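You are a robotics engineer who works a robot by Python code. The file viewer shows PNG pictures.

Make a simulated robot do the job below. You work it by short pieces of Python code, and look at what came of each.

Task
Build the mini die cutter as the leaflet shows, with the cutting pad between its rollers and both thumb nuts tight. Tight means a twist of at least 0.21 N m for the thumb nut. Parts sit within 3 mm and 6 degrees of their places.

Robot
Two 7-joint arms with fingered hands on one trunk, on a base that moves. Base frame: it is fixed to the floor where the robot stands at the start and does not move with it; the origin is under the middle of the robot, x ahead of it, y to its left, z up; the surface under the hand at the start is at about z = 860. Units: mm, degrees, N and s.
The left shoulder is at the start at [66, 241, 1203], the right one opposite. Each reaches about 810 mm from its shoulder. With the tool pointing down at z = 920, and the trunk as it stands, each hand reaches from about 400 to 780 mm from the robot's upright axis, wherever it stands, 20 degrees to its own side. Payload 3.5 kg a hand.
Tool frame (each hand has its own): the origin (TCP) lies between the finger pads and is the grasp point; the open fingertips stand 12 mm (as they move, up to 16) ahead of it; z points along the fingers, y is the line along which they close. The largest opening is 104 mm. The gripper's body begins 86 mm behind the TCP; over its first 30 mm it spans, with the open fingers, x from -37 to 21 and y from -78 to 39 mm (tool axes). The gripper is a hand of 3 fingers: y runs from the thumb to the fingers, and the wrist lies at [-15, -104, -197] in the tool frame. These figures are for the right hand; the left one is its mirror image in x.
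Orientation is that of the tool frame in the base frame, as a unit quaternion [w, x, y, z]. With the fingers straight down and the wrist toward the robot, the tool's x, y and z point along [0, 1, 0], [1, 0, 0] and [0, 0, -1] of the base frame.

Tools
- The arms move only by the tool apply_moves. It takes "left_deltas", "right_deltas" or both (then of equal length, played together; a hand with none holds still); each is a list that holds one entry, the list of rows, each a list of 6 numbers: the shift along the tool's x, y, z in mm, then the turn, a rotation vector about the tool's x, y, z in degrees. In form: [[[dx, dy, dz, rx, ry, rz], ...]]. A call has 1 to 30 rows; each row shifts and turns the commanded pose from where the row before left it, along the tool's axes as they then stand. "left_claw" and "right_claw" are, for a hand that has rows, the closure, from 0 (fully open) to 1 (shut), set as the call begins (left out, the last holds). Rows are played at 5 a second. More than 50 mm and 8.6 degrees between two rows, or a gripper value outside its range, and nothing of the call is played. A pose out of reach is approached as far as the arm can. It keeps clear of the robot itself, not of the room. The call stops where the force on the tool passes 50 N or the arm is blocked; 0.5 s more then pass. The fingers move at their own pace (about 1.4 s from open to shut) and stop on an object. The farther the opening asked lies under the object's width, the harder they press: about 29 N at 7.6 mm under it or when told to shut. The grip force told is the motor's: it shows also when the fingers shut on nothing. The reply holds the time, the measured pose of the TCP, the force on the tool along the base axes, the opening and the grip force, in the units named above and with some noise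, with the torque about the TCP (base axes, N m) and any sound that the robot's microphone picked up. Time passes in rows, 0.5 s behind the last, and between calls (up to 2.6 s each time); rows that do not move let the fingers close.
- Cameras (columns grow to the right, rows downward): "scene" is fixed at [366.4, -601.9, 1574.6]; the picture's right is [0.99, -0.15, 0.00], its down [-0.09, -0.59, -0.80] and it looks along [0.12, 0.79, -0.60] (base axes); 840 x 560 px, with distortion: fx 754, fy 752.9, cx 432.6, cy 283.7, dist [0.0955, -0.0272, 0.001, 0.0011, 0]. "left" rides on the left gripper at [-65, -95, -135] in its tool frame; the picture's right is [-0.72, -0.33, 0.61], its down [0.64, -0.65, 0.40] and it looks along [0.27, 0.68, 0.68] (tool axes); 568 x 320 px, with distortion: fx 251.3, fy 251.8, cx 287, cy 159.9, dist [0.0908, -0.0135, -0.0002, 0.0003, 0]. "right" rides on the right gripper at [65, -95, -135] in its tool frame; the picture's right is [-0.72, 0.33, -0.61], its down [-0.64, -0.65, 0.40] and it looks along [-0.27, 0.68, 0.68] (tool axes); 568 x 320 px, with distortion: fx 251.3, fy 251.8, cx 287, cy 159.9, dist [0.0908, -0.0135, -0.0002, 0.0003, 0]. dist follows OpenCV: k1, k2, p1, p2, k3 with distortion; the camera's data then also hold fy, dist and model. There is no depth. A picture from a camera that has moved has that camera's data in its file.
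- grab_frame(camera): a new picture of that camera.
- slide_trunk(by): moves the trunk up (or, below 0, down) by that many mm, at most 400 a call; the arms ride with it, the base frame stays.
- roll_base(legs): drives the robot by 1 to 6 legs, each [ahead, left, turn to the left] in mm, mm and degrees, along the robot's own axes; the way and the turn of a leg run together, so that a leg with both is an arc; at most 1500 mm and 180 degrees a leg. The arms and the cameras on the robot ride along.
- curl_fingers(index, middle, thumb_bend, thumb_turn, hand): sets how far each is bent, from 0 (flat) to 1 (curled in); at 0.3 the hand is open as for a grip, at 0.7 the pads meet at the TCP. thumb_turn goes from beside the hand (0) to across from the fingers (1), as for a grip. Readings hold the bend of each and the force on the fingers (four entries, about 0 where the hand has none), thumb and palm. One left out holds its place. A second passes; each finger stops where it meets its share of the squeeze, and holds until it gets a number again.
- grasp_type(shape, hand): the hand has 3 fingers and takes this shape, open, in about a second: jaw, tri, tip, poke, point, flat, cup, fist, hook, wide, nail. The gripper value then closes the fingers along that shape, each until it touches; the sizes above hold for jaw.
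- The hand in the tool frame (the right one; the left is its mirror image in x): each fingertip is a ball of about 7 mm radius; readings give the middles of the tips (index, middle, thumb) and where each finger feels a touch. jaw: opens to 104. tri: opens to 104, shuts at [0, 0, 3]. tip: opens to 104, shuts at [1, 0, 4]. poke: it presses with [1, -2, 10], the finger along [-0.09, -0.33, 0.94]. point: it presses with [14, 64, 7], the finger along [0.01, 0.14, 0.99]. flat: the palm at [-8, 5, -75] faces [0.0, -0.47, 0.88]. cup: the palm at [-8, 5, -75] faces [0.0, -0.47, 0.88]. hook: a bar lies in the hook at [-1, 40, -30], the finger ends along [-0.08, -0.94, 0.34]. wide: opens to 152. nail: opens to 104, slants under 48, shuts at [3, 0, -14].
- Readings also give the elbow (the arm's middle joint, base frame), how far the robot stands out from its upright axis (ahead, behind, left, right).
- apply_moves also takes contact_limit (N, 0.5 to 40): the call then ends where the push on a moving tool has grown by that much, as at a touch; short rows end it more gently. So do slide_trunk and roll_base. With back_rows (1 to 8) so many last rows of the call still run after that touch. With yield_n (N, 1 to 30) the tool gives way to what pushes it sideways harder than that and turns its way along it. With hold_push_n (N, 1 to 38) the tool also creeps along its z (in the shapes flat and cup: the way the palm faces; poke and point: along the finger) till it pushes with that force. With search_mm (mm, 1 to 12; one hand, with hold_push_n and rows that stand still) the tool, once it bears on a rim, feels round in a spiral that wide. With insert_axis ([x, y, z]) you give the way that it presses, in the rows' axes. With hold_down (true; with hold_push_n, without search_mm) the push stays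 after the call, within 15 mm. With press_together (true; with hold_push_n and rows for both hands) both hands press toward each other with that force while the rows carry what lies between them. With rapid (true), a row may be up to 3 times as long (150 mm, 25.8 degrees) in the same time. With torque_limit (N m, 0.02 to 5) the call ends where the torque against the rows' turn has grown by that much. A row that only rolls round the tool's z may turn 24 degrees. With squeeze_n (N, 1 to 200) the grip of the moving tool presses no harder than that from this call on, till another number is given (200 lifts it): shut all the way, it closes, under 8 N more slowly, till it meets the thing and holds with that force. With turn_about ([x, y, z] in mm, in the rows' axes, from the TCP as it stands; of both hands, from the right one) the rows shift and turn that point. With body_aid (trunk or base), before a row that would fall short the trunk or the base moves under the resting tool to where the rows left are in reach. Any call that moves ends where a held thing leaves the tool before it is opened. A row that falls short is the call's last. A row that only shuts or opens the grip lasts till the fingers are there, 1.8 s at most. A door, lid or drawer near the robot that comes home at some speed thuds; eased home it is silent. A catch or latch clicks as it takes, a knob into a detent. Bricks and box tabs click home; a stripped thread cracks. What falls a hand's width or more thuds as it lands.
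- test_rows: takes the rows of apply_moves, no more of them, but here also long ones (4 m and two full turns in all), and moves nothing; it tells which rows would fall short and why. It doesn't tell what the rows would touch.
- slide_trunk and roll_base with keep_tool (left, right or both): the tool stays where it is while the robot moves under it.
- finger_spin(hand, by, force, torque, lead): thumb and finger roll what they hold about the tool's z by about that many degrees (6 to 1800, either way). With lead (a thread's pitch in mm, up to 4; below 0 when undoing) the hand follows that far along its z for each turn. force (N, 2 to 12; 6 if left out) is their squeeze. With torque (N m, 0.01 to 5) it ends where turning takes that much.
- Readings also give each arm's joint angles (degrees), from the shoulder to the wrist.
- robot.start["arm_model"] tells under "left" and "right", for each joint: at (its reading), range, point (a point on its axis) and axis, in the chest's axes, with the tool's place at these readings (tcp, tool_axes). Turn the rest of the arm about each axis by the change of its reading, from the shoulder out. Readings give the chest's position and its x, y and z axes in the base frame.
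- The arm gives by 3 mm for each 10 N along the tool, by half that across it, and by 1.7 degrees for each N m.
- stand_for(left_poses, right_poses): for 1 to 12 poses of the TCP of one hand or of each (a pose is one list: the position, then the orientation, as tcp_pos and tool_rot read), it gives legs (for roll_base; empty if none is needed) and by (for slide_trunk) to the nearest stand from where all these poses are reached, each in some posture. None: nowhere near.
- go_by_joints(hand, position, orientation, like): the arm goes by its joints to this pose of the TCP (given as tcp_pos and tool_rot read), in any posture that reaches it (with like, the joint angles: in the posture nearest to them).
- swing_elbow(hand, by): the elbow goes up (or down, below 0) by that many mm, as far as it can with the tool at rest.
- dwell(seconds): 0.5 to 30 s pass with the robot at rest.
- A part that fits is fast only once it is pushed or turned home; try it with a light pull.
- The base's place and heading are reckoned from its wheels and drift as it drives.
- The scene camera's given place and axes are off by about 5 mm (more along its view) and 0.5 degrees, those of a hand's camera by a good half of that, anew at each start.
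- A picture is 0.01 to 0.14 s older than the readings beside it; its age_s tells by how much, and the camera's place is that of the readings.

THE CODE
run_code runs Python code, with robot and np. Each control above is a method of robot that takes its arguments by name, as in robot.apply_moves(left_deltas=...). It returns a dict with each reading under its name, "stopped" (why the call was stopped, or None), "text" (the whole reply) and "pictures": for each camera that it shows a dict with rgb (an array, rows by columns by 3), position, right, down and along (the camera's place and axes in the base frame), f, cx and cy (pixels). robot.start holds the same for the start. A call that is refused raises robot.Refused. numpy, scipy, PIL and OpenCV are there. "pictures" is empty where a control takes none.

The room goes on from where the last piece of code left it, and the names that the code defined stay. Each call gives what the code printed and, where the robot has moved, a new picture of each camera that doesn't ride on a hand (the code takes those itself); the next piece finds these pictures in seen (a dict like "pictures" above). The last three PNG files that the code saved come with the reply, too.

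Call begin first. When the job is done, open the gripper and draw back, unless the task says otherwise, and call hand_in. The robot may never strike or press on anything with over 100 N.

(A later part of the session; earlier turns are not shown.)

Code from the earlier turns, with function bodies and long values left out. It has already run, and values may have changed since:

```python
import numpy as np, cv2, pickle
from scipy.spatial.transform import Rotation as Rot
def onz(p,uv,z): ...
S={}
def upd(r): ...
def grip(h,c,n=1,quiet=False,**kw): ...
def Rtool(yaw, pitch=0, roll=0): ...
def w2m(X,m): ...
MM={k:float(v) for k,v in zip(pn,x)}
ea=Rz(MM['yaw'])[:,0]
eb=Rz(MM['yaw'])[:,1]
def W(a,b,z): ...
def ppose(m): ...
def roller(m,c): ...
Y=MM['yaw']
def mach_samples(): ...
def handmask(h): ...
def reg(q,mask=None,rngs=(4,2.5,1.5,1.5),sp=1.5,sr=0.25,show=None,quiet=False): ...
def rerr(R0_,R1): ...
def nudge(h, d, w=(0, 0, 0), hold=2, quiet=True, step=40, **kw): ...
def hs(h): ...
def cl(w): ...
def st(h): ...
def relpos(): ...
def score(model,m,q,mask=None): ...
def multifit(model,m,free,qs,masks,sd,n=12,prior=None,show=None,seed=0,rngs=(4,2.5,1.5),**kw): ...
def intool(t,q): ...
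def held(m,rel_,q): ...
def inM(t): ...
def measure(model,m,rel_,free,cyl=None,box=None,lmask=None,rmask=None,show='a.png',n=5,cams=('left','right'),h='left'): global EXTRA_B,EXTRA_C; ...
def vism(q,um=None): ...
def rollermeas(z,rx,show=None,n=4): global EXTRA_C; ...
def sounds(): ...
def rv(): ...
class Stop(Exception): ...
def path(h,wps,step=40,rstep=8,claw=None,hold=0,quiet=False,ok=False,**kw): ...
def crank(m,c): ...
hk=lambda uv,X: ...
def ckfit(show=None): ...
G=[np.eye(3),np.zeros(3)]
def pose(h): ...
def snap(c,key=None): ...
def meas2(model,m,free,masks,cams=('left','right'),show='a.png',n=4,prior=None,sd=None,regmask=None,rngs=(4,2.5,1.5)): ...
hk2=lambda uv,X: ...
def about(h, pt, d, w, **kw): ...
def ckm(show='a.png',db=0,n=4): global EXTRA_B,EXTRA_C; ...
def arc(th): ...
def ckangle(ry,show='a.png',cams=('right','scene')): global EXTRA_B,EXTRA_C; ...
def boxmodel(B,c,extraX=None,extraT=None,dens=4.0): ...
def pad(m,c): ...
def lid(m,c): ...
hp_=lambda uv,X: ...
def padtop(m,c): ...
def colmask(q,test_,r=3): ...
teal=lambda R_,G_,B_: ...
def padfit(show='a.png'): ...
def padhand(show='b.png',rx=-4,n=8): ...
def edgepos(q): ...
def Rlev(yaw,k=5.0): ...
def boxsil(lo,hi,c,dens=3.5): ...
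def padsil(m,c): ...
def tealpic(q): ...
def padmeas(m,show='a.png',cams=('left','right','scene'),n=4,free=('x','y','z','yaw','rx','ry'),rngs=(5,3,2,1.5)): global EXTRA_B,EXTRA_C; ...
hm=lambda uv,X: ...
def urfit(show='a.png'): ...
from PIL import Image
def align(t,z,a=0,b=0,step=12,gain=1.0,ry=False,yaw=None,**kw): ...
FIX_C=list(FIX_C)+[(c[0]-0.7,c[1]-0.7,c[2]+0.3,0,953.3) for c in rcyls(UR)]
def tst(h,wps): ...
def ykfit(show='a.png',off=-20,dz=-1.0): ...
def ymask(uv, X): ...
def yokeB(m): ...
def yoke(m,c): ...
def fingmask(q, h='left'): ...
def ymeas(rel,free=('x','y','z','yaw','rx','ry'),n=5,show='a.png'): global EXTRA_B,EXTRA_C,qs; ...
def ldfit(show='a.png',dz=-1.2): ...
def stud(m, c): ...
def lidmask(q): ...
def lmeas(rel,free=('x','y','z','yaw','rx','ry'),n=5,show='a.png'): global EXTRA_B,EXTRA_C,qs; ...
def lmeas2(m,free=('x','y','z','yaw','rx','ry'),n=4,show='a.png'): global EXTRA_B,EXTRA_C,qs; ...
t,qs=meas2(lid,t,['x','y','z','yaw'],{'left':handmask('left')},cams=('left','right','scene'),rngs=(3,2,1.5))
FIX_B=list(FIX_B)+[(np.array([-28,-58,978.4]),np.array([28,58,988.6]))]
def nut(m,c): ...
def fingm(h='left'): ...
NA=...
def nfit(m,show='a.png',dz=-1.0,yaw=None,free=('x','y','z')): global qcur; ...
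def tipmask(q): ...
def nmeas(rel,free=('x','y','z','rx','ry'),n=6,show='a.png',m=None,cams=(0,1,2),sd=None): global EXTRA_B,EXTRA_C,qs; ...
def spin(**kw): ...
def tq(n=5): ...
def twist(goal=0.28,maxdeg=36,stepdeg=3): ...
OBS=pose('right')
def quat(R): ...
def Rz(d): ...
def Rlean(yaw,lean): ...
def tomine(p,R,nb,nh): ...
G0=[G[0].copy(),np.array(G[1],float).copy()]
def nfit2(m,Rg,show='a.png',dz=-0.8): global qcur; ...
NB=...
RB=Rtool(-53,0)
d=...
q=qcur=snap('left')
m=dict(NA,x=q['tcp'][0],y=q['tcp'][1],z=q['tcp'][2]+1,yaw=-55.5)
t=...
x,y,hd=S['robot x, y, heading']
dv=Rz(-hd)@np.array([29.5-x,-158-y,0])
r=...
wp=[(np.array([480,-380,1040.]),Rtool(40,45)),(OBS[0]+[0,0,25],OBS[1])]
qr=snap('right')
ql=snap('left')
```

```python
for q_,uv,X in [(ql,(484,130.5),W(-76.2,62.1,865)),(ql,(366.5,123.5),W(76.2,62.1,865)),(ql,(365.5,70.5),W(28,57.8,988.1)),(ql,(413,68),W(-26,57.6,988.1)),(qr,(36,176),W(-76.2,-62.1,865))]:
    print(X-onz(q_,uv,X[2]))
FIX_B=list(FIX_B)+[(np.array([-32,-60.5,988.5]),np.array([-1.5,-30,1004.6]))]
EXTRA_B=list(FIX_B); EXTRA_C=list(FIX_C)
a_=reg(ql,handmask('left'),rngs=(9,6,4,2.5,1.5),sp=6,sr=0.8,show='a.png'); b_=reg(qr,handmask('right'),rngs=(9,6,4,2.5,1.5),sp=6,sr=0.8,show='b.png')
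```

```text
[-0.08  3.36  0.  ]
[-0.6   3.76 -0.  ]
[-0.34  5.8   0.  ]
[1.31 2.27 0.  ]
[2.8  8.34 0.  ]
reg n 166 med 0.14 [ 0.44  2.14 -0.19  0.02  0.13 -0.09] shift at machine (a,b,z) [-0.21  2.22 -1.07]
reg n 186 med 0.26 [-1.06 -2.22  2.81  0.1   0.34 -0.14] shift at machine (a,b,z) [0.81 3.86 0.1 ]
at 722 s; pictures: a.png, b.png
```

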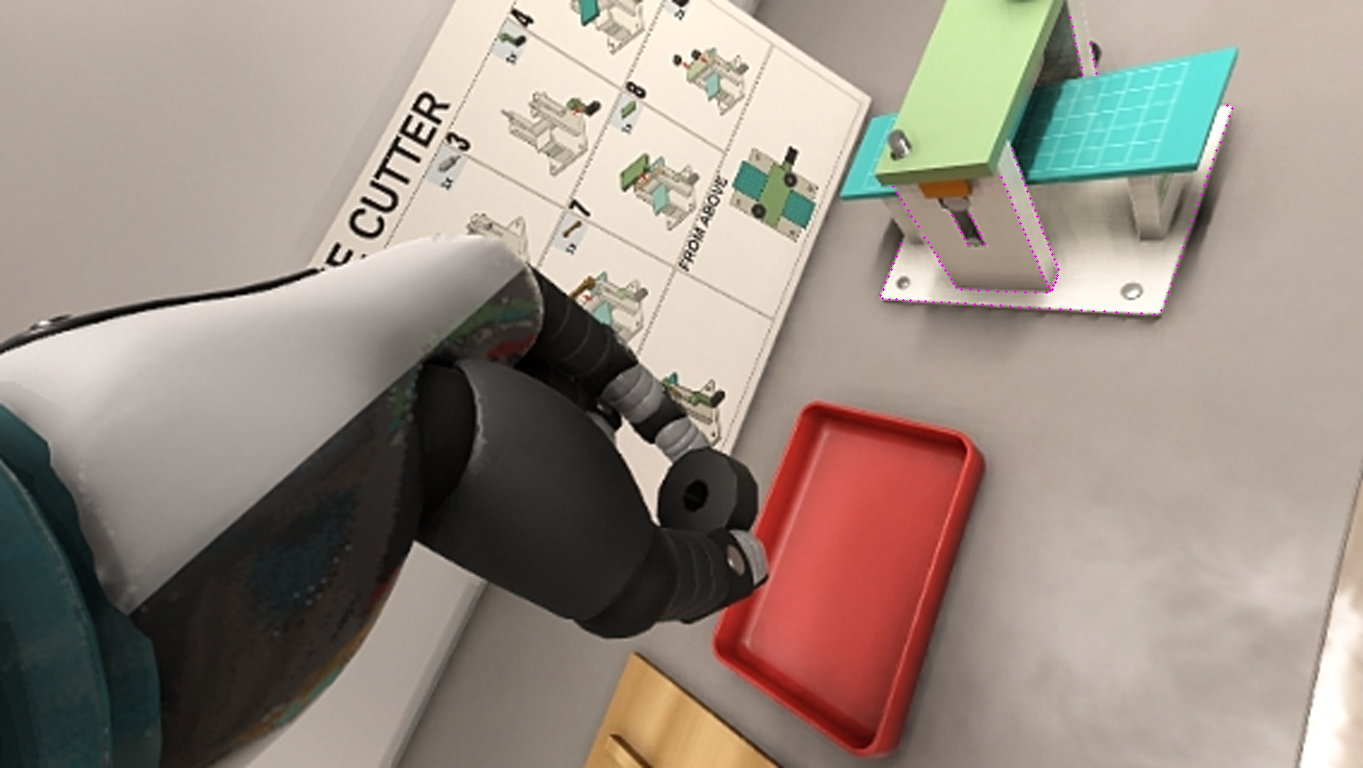

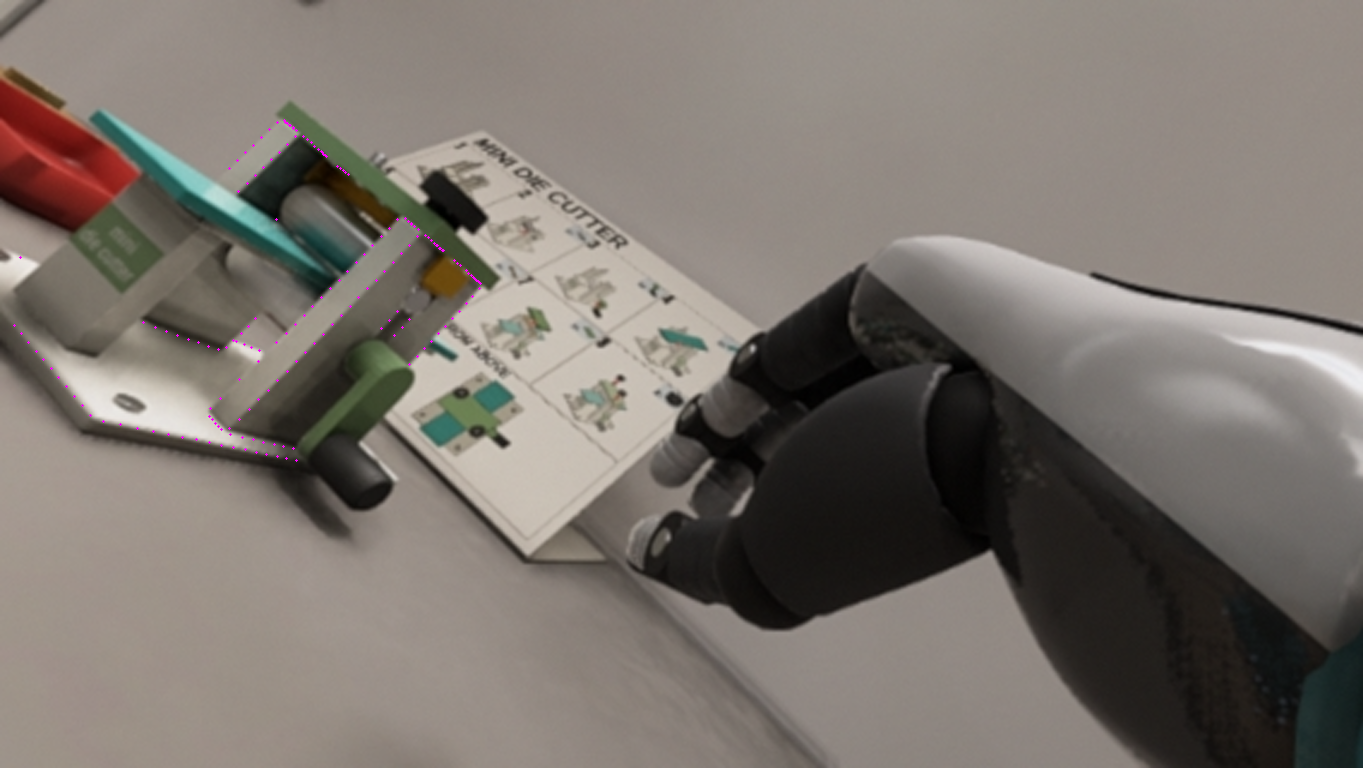

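```python
G[1]=G0[1]+np.array([-0.3,3.4,0])
p,Rr=pose('right')
if tst('right',[(p+[0,0,40],Rr)]): path('right',[(p+[0,0,40],Rr)],step=20,hold=1)
SB=(17.1,45.05)
wps=[(W(-10,80,1065),Rtool(0,0)),(W(SB[0],SB[1],1045),Rtool(Y,0)),(W(SB[0],SB[1],1026),Rtool(Y,0))]
if tst('left',wps): path('left',wps,step=20,rstep=5,hold=2)
hs('left')
ql=snap('left')
HN=(np.array([-0.5,-0.3,-2.6]),ql['R'].T@Rot.from_euler('z',Y,degrees=True).as_matrix())
t=nmeas(HN,free=('x','y','z','yaw','rx','ry'),n=12)
```

```text
every row is in reach
right fingertips at the last pose, as now bent (base frame): [[525.0, -316.0, 1012.0], [537.0, -328.0, 1012.0], [518.0, -332.0, 993.0]]
right t 722.7 stop: None pos [ 520.3 -327.3 1005.9] y [0.433, 0.437, 0.788] z [0.558, 0.557, -0.615] F [0.3, -0.5, 0.1] T [0.0, -0.01, -0.01] open 9.4 gf 0.1
   > right joints allow a turn about the tool's z of: [0.0, 0.0]
every row is in reach
left fingertips at the last pose, as now bent (base frame): [[574.0, -43.0, 1021.0], [549.0, -37.0, 1082.0], [535.0, -50.0, 1022.0]]
left t 726.0 stop: None pos [ 553.2  -47.3 1025.7] y [0.981, 0.193, 0.0] z [0.0, 0.0, -1.0] F [0.4, 0.1, 0.2] T [-0.02, -0.01, 0.01] open 28.1 gf 5.2
   > left joints allow a turn about the tool's z of: [170.0, -130.0]
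  tips [[0.1, 20.7, 4.4], [9.4, -3.2, -56.6], [0.6, -19.5, 2.8]] ff [3.6, 0.0, 0.0, 0.0, 3.9, 0.0] open 28.1 gf 5.2 F [0.4, 0.1, 0.2] T [-0.02, -0.01, 0.01] q [86.3, 27.9, -73.2, 110.0, 46.6, -101.7, 82.2]
in frame: a 16.54 b 43.40 z 1028.67 yaw -0.00 rx 0.00 ry 0.00
reg n 93 med 0.17 [ 1.23 -0.02 -0.86 -0.06 -0.02  0.01] shift at machine (a,b,z) [-0.85 -1.33 -0.12]
reg n 136 med 0.23 [2.89 0.13 0.27 0.03 0.16 0.01] shift at machine (a,b,z) [ 0.24 -1.78  1.01]
reg n 138 med 0.19 [0.02 0.16 0.19 0.01 0.   0.01] shift at machine (a,b,z) [ 0.03 -0.01 -0.28]
score 0.74
  cam 0 31 med 0.3 []
  cam 1 30 med 0.24 []
  cam 2 52 med 0.23 []
{'x': (554.21, 0.12), 'y': (-44.84, 0.14), 'z': (1026.45, 0.15), 'yaw': (13.51, 2.4), 'rx': (0.1, 0.68), 'ry': (2.38, 0.63)}
in frame: a 17.85 b 44.30 z 1026.45 yaw 2.39 rx 0.10 ry 2.38
in tool [ 0.41  1.01 -0.38] rot [0.19 2.4  2.34]
at 726 s; pictures: scene, a.png
```

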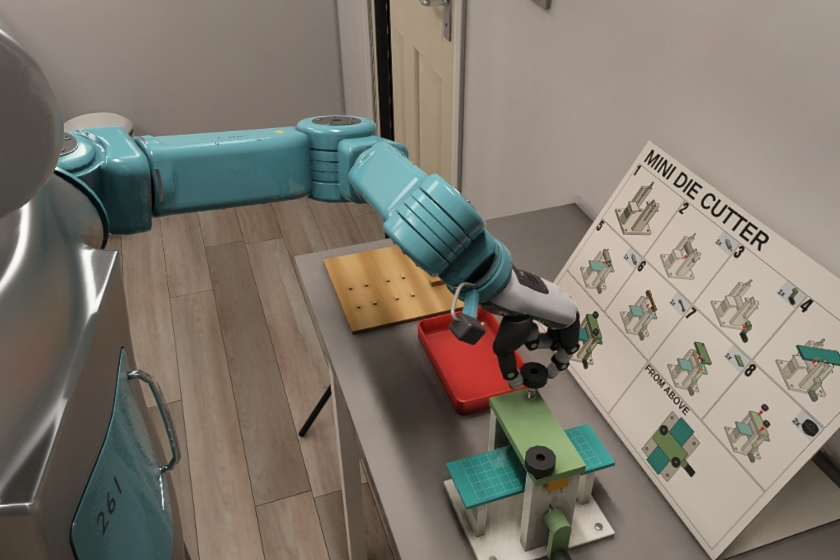

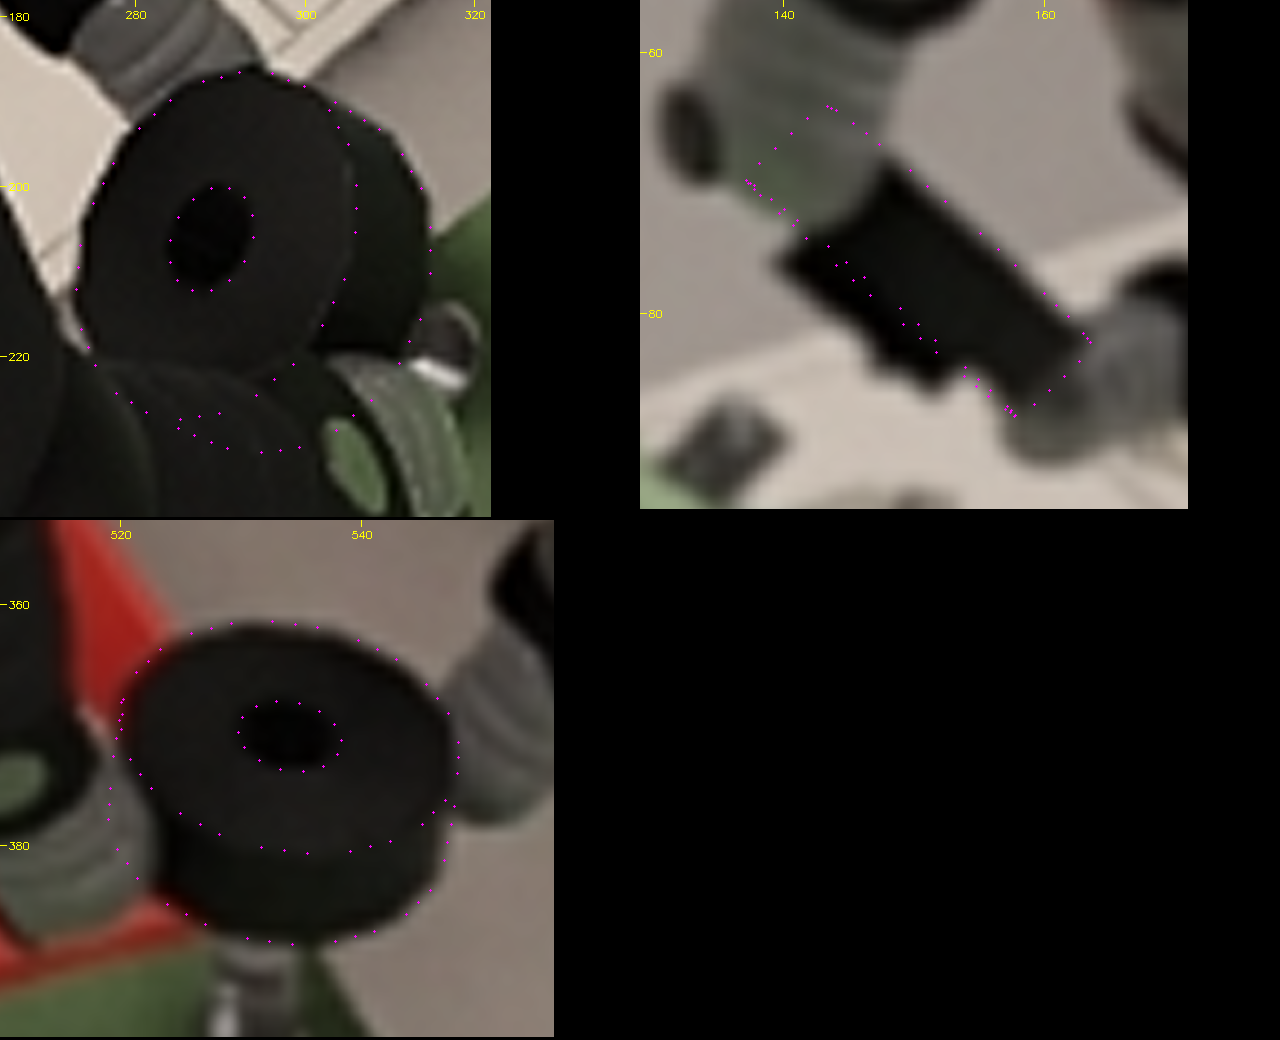

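```python
HN=intool(t,qs[0]); HN=(np.array([0,0.4,-1.3]),HN[1])
align(t,1017.6,a=17.7,b=45.4,gain=0.6,ry=True,yaw=t['yaw'],step=3,contact_limit=2,quiet=False)
t=nmeas(HN,n=10)
def bot(t):
    o,R=ppose(t); b=w2m(o+R@[0,0,-15.8],MM); print('hub bottom',b); return b
b=bot(t)
```

```text
in tool [ 0.41  1.01 -0.38] rot [0.19 2.4  2.34]
align d [-0.34  1.05 -8.89] w [ 0.22 -1.41  0.  ]
left t 727.3 stop: None pos [ 553.1  -45.5 1017.3] y [0.981, 0.191, 0.028] z [0.028, 0.003, -1.0] F [-0.8, 1.0, -0.5] T [0.03, 0.0, 0.01] open 28.0 gf 4.9
   > left joints allow a turn about the tool's z of: [210.0, -120.0]
in frame: a 16.03 b 45.87 z 1018.29 yaw 2.26 rx 0.05 ry 0.90
reg n 101 med 0.2 [ 0.24 -1.07 -0.3  -0.06 -0.07  0.11] shift at machine (a,b,z) [ 0.51 -1.37  0.51]
reg n 134 med 0.23 [ 2.68  0.29  0.27  0.03  0.14 -0.01] shift at machine (a,b,z) [ 0.3  -1.74  0.94]
reg n 138 med 0.17 [ 0.    0.16  0.23  0.01 -0.    0.01] shift at machine (a,b,z) [ 0.04  0.02 -0.31]
score 0.69
  cam 0 29 med 0.3 []
  cam 1 23 med 0.25 []
  cam 2 41 med 0.24 []
{'x': (553.68, 0.13), 'y': (-42.93, 0.16), 'z': (1018.23, 0.19), 'rx': (-0.29, 0.76), 'ry': (0.62, 0.71)}
in frame: a 17.69 b 46.28 z 1018.23 yaw 2.26 rx -0.29 ry 0.62
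in tool [ 0.41  2.06 -1.2 ] rot [-0.14  2.1   2.34]
hub bottom [  17.52   46.19 1002.43]
at 727 s; pictures: scene, a.png
```

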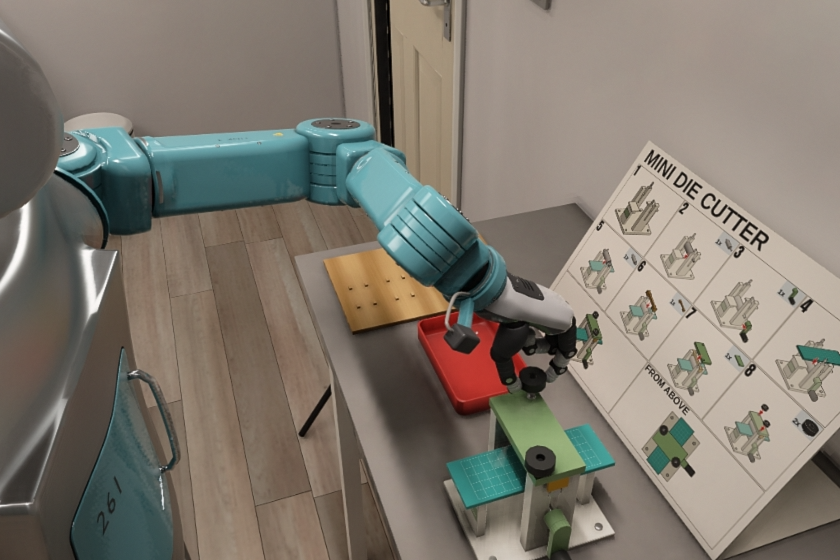

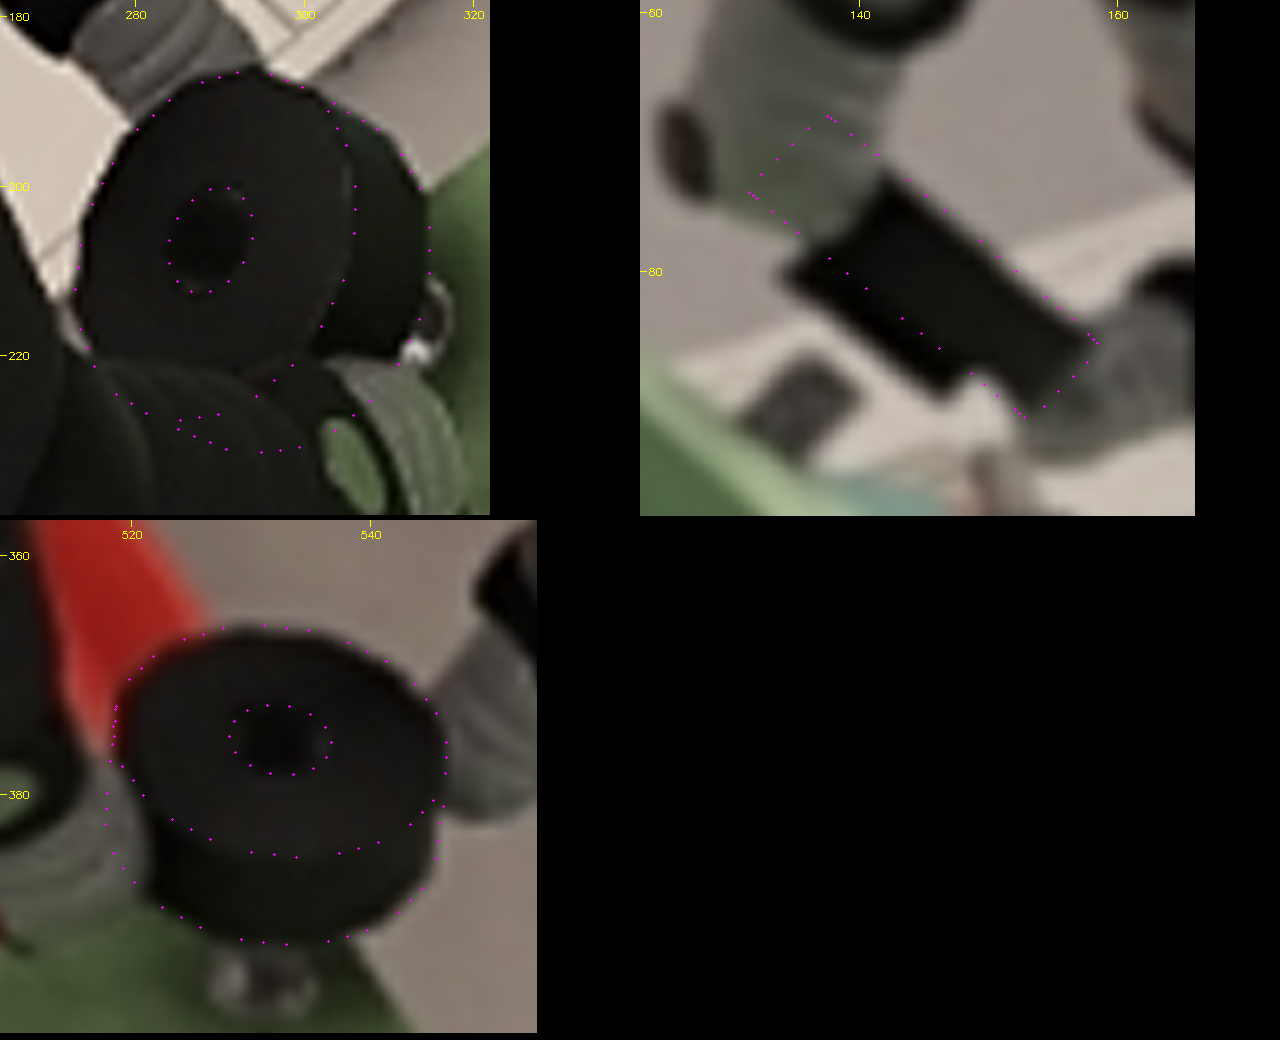

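```python
nudge('left',-0.55*eb+0.15*ea+[0,0,-1],step=1,hold=2)
nudge('left',[0,0,-10],step=0.6,contact_limit=1.8,quiet=False)
hs('left')
t=nmeas(HN,n=10); b=bot(t)
```

```text
left t 731.6 stop: stopped in row 14 (left hand): the force on the tool changed by as much as was asked; the commanded pose now lies on the row's line, as far along as the tool got pos [ 554.4  -47.2 1007.8] y [0.981, 0.191, 0.028] z [0.028, 0.003, -1.0] F [0.0, -0.6, 0.8] T [0.0, 0.02, -0.03] open 26.8 gf 5.8
   > left joints allow a turn about the tool's z of: [210.0, -110.0]
   > stopped in row 14 (left hand): the force on the tool changed by as much as was asked; the commanded pose now lies on the row's line, as far along as the tool got
  tips [[-1.3, 19.9, 3.7], [9.0, -2.8, -58.3], [0.6, -19.5, 2.8]] ff [4.9, 0.0, 0.0, 0.0, 5.1, 0.1] open 26.8 gf 5.8 F [0.0, -0.6, 0.8] T [0.0, 0.02, -0.03] q [84.2, 28.6, -74.8, 111.3, 43.0, -100.2, 83.3]
in frame: a 16.29 b 45.26 z 1011.20 yaw 2.26 rx 0.04 ry 0.78
reg n 106 med 0.21 [ 1.25 -0.78  0.86 -0.01 -0.06  0.04] shift at machine (a,b,z) [ 0.65 -1.39 -1.06]
reg n 137 med 0.23 [2.88 0.2  0.21 0.01 0.15 0.01] shift at machine (a,b,z) [ 0.21 -1.82  1.05]
reg n 138 med 0.19 [-0.    0.16  0.21  0.01 -0.    0.01] shift at machine (a,b,z) [ 0.03 -0.   -0.31]
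score 0.67
  cam 0 28 med 0.33 []
  cam 1 19 med 0.21 []
  cam 2 36 med 0.18 []
{'x': (553.95, 0.13), 'y': (-43.34, 0.15), 'z': (1009.2, 0.17), 'rx': (-1.26, 0.66), 'ry': (-0.12, 0.74)}
in frame: a 17.88 b 45.83 z 1009.20 yaw 2.26 rx -1.26 ry -0.12
in tool [0.57 1.93 0.75] rot [-1.09  1.47  2.35]
hub bottom [ 17.93  45.48 993.4 ]
at 732 s; pictures: scene, a.png
```

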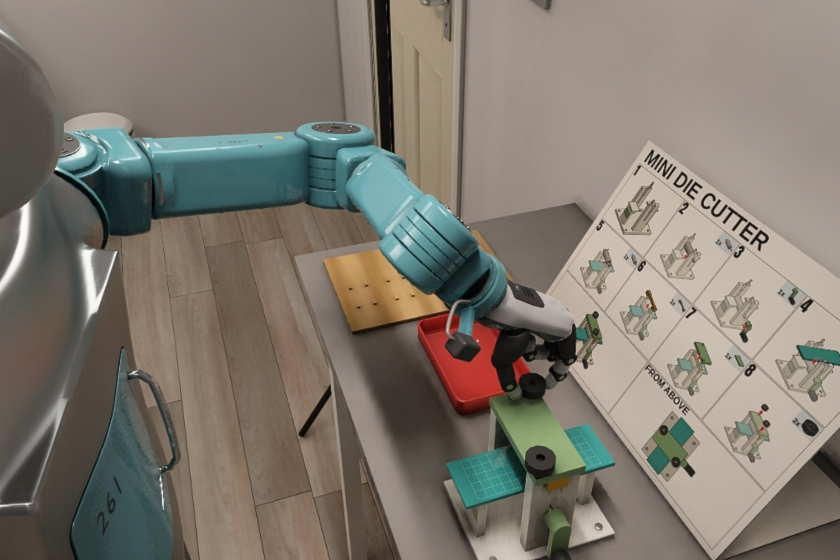

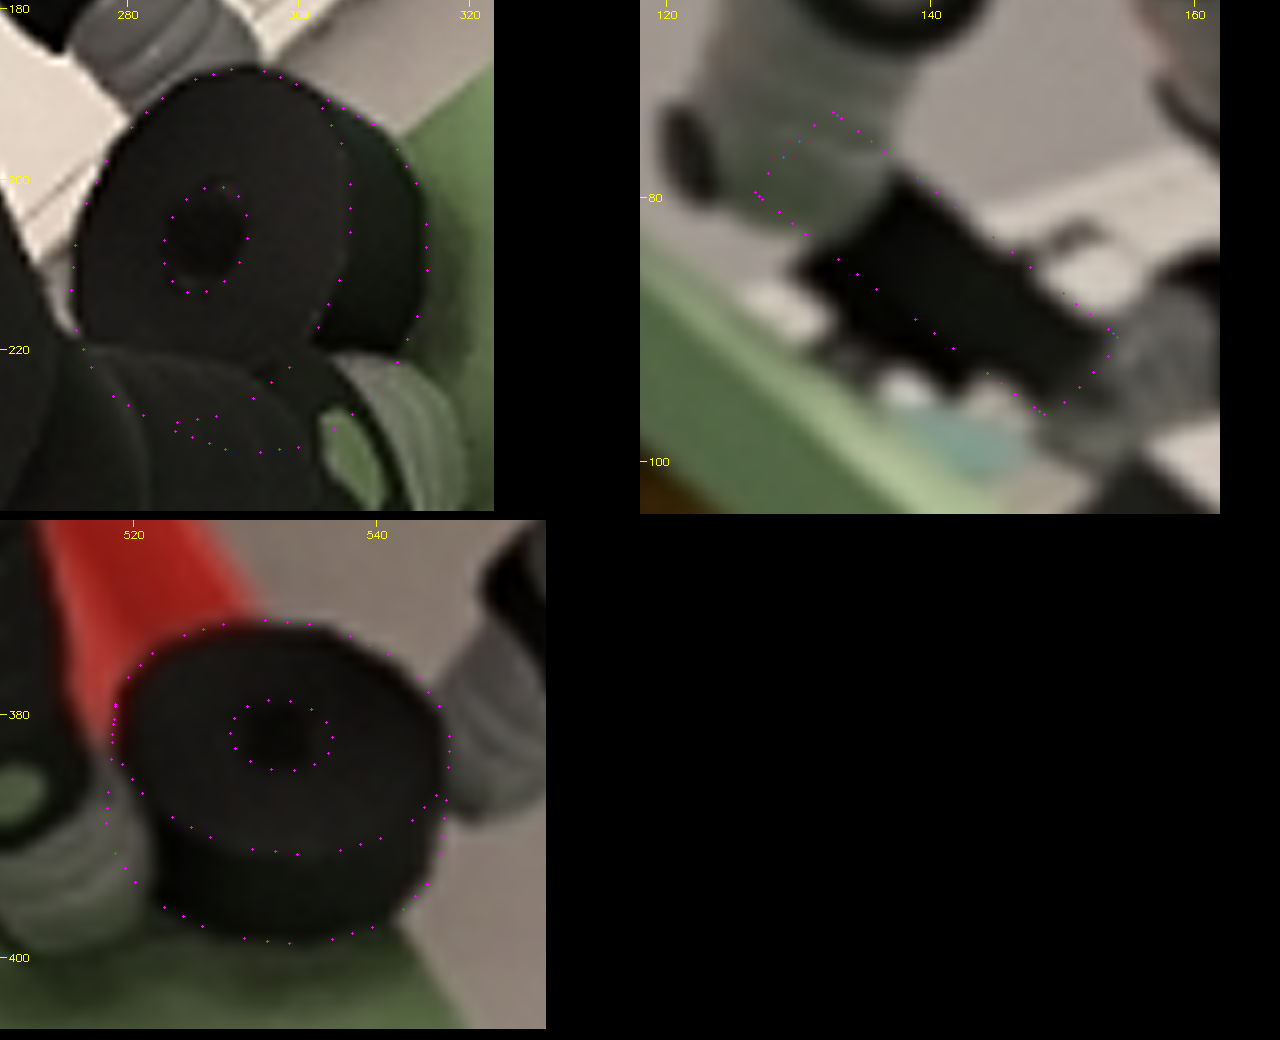

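```python
r=spin(by=360,force=6,torque=0.12,lead=1.5)
t=nmeas(HN,m=dict(t,z=t['z']-1.2,rx=0,ry=0),free=('x','y','z','yaw','rx','ry'),n=10,show='b.png')
```

```text
t: 754.0
left_tcp_pos: [554.7, -45.1, 1006.7]
left_ft_force: [-0.3, 0.0, 0.3]
left_ft_torque: [0.01, 0.01, -0.01]
left_opening: 37.7
left_grasp_force: 0.0
left_finger forces: [0.0, 0.0, 0.0, 0.1, 0.0, 0.1]
left_fingertips: [[0.2, 24.7, 2.9], [9.2, -2.7, -50.0], [0.2, -25.8, 2.7]]
fingers rolled: 360.0
strokes: 11
in frame: a 17.88 b 45.83 z 1008.00 yaw 2.26 rx 0.00 ry 0.00
reg n 104 med 0.22 [ 0.59 -0.28 -0.76  0.   -0.06 -0.01] shift at machine (a,b,z) [-0.65 -0.93  0.2 ]
reg n 135 med 0.23 [2.87 0.2  0.35 0.02 0.17 0.01] shift at machine (a,b,z) [ 0.26 -1.71  0.99]
reg n 138 med 0.18 [-0.02  0.16  0.2   0.01 -0.    0.01] shift at machine (a,b,z) [ 0.03 -0.01 -0.29]
score 0.76
  cam 0 37 med 0.26 []
  cam 1 20 med 0.2 []
  cam 2 60 med 0.24 []
{'x': (553.89, 0.1), 'y': (-43.58, 0.13), 'z': (1007.65, 0.15), 'yaw': (32.36, 1.8), 'rx': (-0.36, 0.61), 'ry': (0.21, 0.53)}
in frame: a 17.78 b 45.61 z 1007.65 yaw 21.24 rx -0.36 ry 0.21
in tool [-0.17  0.22 -0.89] rot [ 0.08  1.72 21.3 ]
at 754 s; pictures: scene, b.png
```

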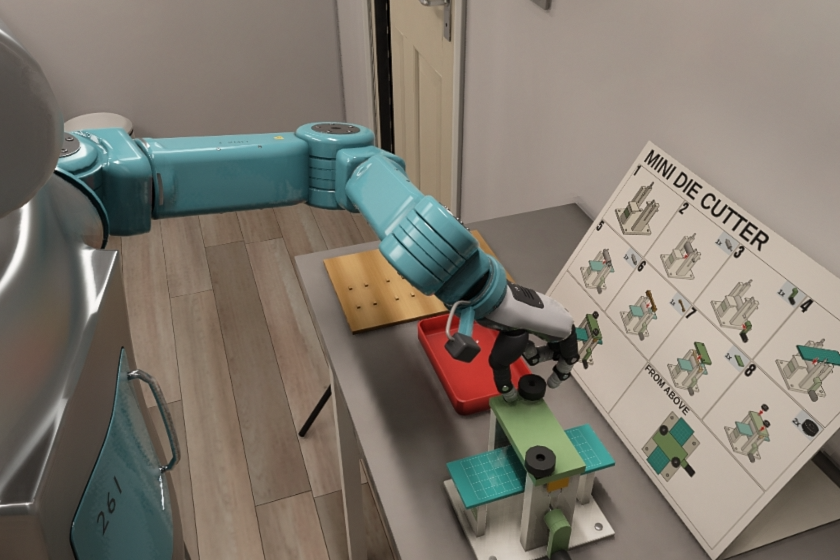

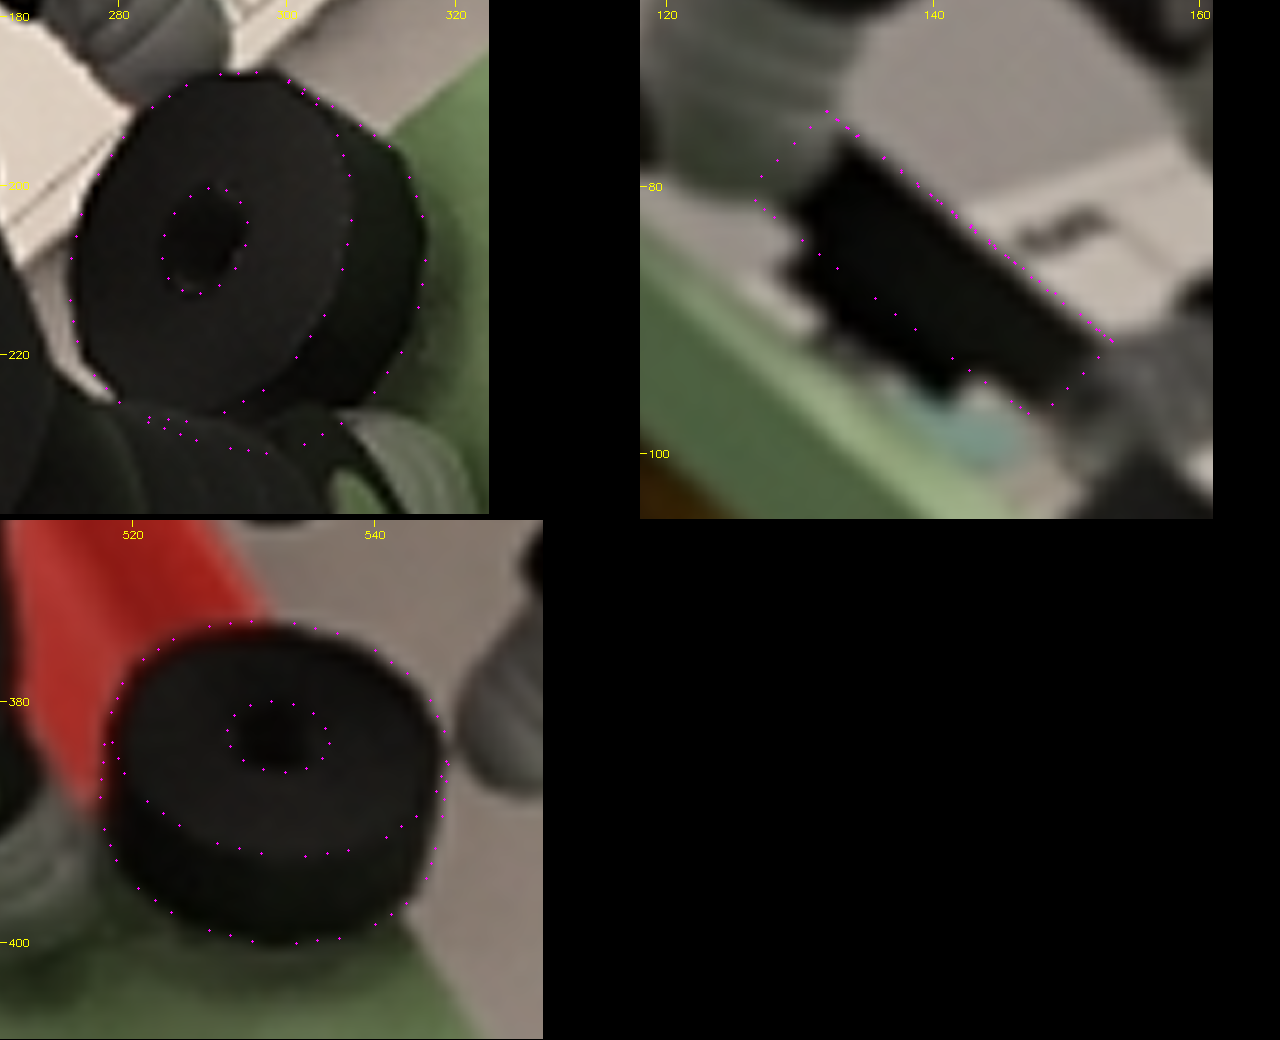

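```python
r=spin(by=780,force=6,torque=0.12,lead=1.5)
if not r.get('stopped') and 'stopped:' not in r['text']:
    r=spin(by=450,force=8,torque=0.12,lead=1.0)
t=nmeas(HN,m=dict(t,z=1004.3,rx=0,ry=0),free=('x','y','z','yaw'),n=10,show='b.png')
```

```text
t: 826.2
left_tcp_pos: [554.2, -45.2, 1003.3]
left_ft_force: [0.1, 0.7, 0.3]
left_ft_torque: [-0.01, -0.01, 0.0]
left_opening: 46.5
left_grasp_force: 0.1
left_finger forces: [0.1, 0.0, 0.0, 0.0, 0.0, 0.1]
left_fingertips: [[-0.2, 30.9, 4.1], [8.9, -4.0, -46.6], [-0.3, -30.4, 3.4]]
fingers rolled: 775.0
strokes: 22
stopped: the twist at the wrist rose to the torque asked for
in frame: a 17.78 b 45.61 z 1004.30 yaw 21.24 rx 0.00 ry 0.00
reg n 54 med 0.06 [ 1.74 -0.44 -0.4  -0.07 -0.01  0.07] shift at machine (a,b,z) [ 0.34 -1.89 -0.57]
reg n 136 med 0.24 [3.06 0.19 0.01 0.03 0.16 0.  ] shift at machine (a,b,z) [ 0.02 -2.01  1.05]
reg n 134 med 0.17 [0.06 0.16 0.11 0.   0.01 0.02] shift at machine (a,b,z) [-0.01 -0.03 -0.22]
score 0.79
  cam 0 46 med 0.18 []
  cam 1 38 med 0.22 []
  cam 2 44 med 0.11 []
{'x': (553.6, 0.08), 'y': (-43.63, 0.1), 'z': (1004.25, 0.1), 'yaw': (29.26, 1.6)}
in frame: a 17.48 b 45.61 z 1004.25 yaw 18.14 rx 0.00 ry 0.00
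in tool [-1.84  0.89  0.6 ] rot [ 0.25  1.56 -2.2 ]
at 826 s; pictures: scene, b.png
```

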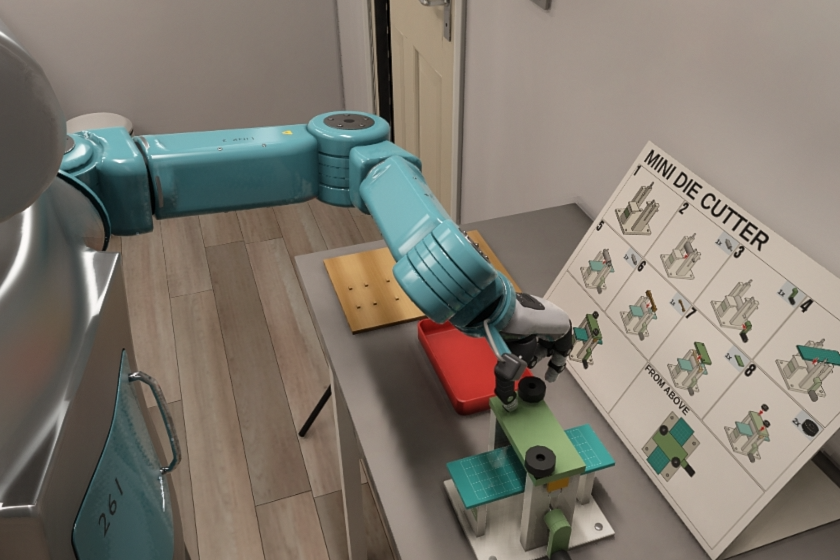

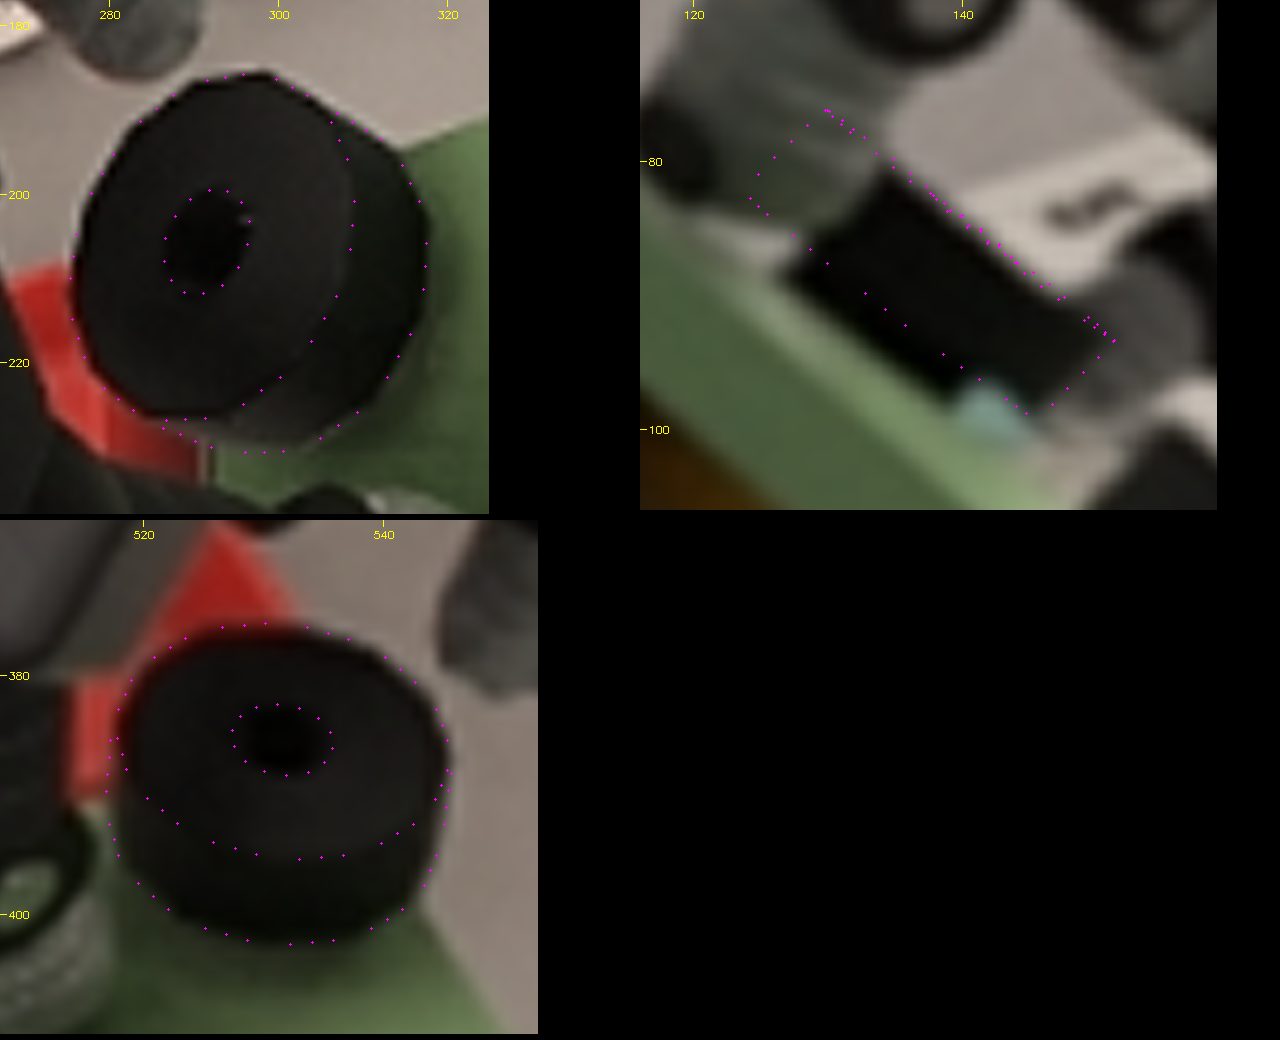

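```python
np.set_printoptions(precision=3,suppress=True)
def centre(m,yaw):
    global qcur
    q=qcur=snap('left')
    tn=multifit(nut,dict(m,z=1004.4),['x','y','z','yaw'],[q],[fingm()],dict(x=1,y=1,z=.3,yaw=10),n=12,prior=dict(x=5,y=5,z=0.5,yaw=30),show='a.png',rngs=(3,2,1.5,1.2))
    d=np.array([tn['x'],tn['y'],tn['z']-1.3])-q['tcp']; w=rerr(q['R'],Rtool(yaw,0)); print(d,w); return d,w,tn
d,w,tn=centre(t,29.3)
nudge('left',d,w,hold=2,step=3,contact_limit=3)
d,w,tn=centre(tn,29.3)
T0,F0=tq(3); print('free',T0,F0)
if np.linalg.norm(d[:2])<2 and abs(d[2])<2:
    nudge('left',d*0.6,hold=1)
    grip('left',1.0,2,squeeze_n=25); hs('left')
    T,F=tq(3); print('gripped',T,F)
    T=twist(0.295,27)
    T,F=tq(6); print('hold',T,F)
```

```text
score 0.87
  cam 0 40 med 0.1 []
{'x': (553.0, 0.24), 'y': (-41.98, 0.34), 'z': (1004.95, 0.47), 'yaw': (27.56, 1.82)}
[ 1.131  0.554 -1.164] [-0.548  1.484 -2.154]
score 0.88
  cam 0 41 med 0.12 []
{'x': (553.15, 0.24), 'y': (-43.23, 0.34), 'z': (1005.01, 0.49), 'yaw': (25.4, 1.78)}
[-0.    -0.385 -0.273] [ 0.044 -0.046  0.015]
free [ 0.007  0.013 -0.02 ] [ 0.133  0.267 -0.367]
left t 830.3 stop: None pos [ 554.8  -42.9 1002.3] y [0.87, 0.494, 0.003] z [0.003, 0.001, -1.0] F [-1.2, 1.4, 0.3] T [0.02, -0.05, 0.07] open 18.0 gf 25.3
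   > left joints allow a turn about the tool's z of: [190.0, -100.0]
  tips [[-0.9, 17.9, 4.4], [8.6, -4.0, -55.3], [-1.6, -18.7, 2.9]] ff [24.8, 0.1, 0.0, 0.0, 24.9, 0.0] open 18.0 gf 25.3 F [-1.2, 1.4, 0.3] T [0.02, -0.05, 0.07] q [92.9, 23.8, -85.0, 105.1, 50.9, -105.5, 103.9]
gripped [ 0.043 -0.033  0.073] [-0.8    2.033  0.133]
3 T [ 0.027 -0.023  0.15 ] F [-2.4    2.867 -0.167] tips [[-0.9, 17.9, 4.4], [-2.0, -18.5, 3.3]] ff [24.9, 0.0, 0.0, 0.0, 24.9, 0.0] None []
6 T [ 0.013 -0.01   0.147] F [-2.1    3.4   -0.333] tips [[-0.9, 17.9, 4.4], [-1.8, -19.9, 2.2]] ff [24.5, 0.0, 0.1, 0.0, 24.9, 0.0] None []
9 T [ 0.023 -0.007  0.23 ] F [-1.033  2.167  0.3  ] tips [[0.0, 16.9, 3.3], [-2.3, -20.8, 3.5]] ff [25.7, 0.1, 0.1, 0.0, 24.7, 0.0] None []
12 T [ 0.053 -0.02   0.257] F [ 0.033  2.3   -0.2  ] tips [[0.0, 16.9, 3.3], [-1.1, -20.4, 3.1]] ff [26.0, 0.0, 0.0, 0.1, 24.3, 0.1] None []
15 T [ 0.    -0.023  0.263] F [ 0.1    1.9   -0.033] tips [[0.0, 16.9, 3.3], [-1.1, -20.4, 3.1]] ff [26.0, 0.0, 0.0, 0.0, 24.8, 0.0] None []
18 T [ 0.007 -0.01   0.297] F [0.  0.4 0.4] tips [[0.0, 15.0, 3.7], [0.3, -20.6, 2.8]] ff [25.0, 0.1, 0.0, 0.1, 25.3, 0.1] None []
hold [ 0.028 -0.02   0.265] [-0.    -0.067 -0.317]
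at 844 s; pictures: scene, a.png
```

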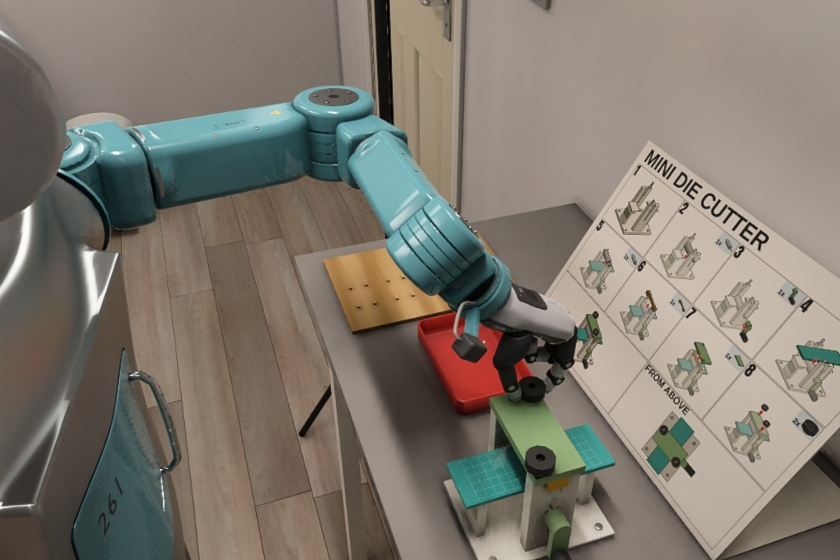

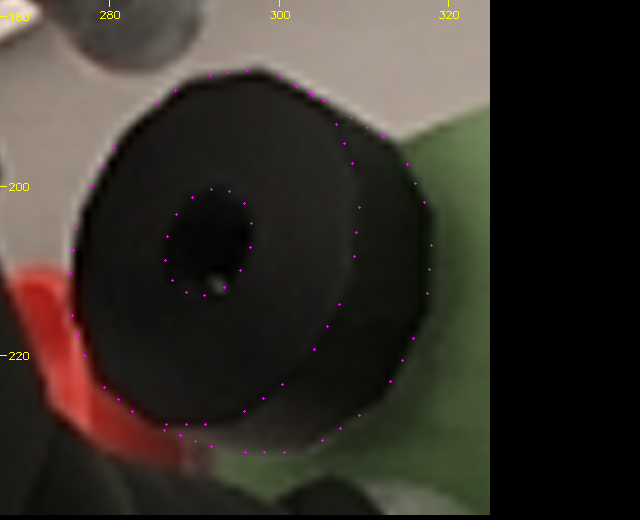

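```python
T=twist(0.315,9)
T,F=tq(8); print('hold',T,F); sounds()
```

```text
3 T [ 0.017 -0.03   0.297] F [ 2.7   -1.167 -0.1  ] tips [[0.4, 17.5, 4.0], [-0.8, -19.6, 3.9]] ff [25.9, 0.0, 0.0, 0.0, 23.8, 0.0] None []
6 T [ 0.013 -0.03   0.287] F [ 3.267 -1.1   -0.367] tips [[0.4, 17.5, 4.0], [-0.8, -19.6, 3.9]] ff [26.2, 0.1, 0.0, 0.1, 23.6, 0.0] None []
9 T [ 0.03  -0.033  0.32 ] F [ 0.867 -0.567 -0.633] tips [[0.3, 16.3, 3.9], [-0.8, -19.6, 3.9]] ff [25.1, 0.0, 0.0, 0.0, 25.2, 0.0] None []
hold [ 0.011 -0.036  0.321] [-0.275 -0.438 -0.35 ]
at 851 s; pictures: scene
```

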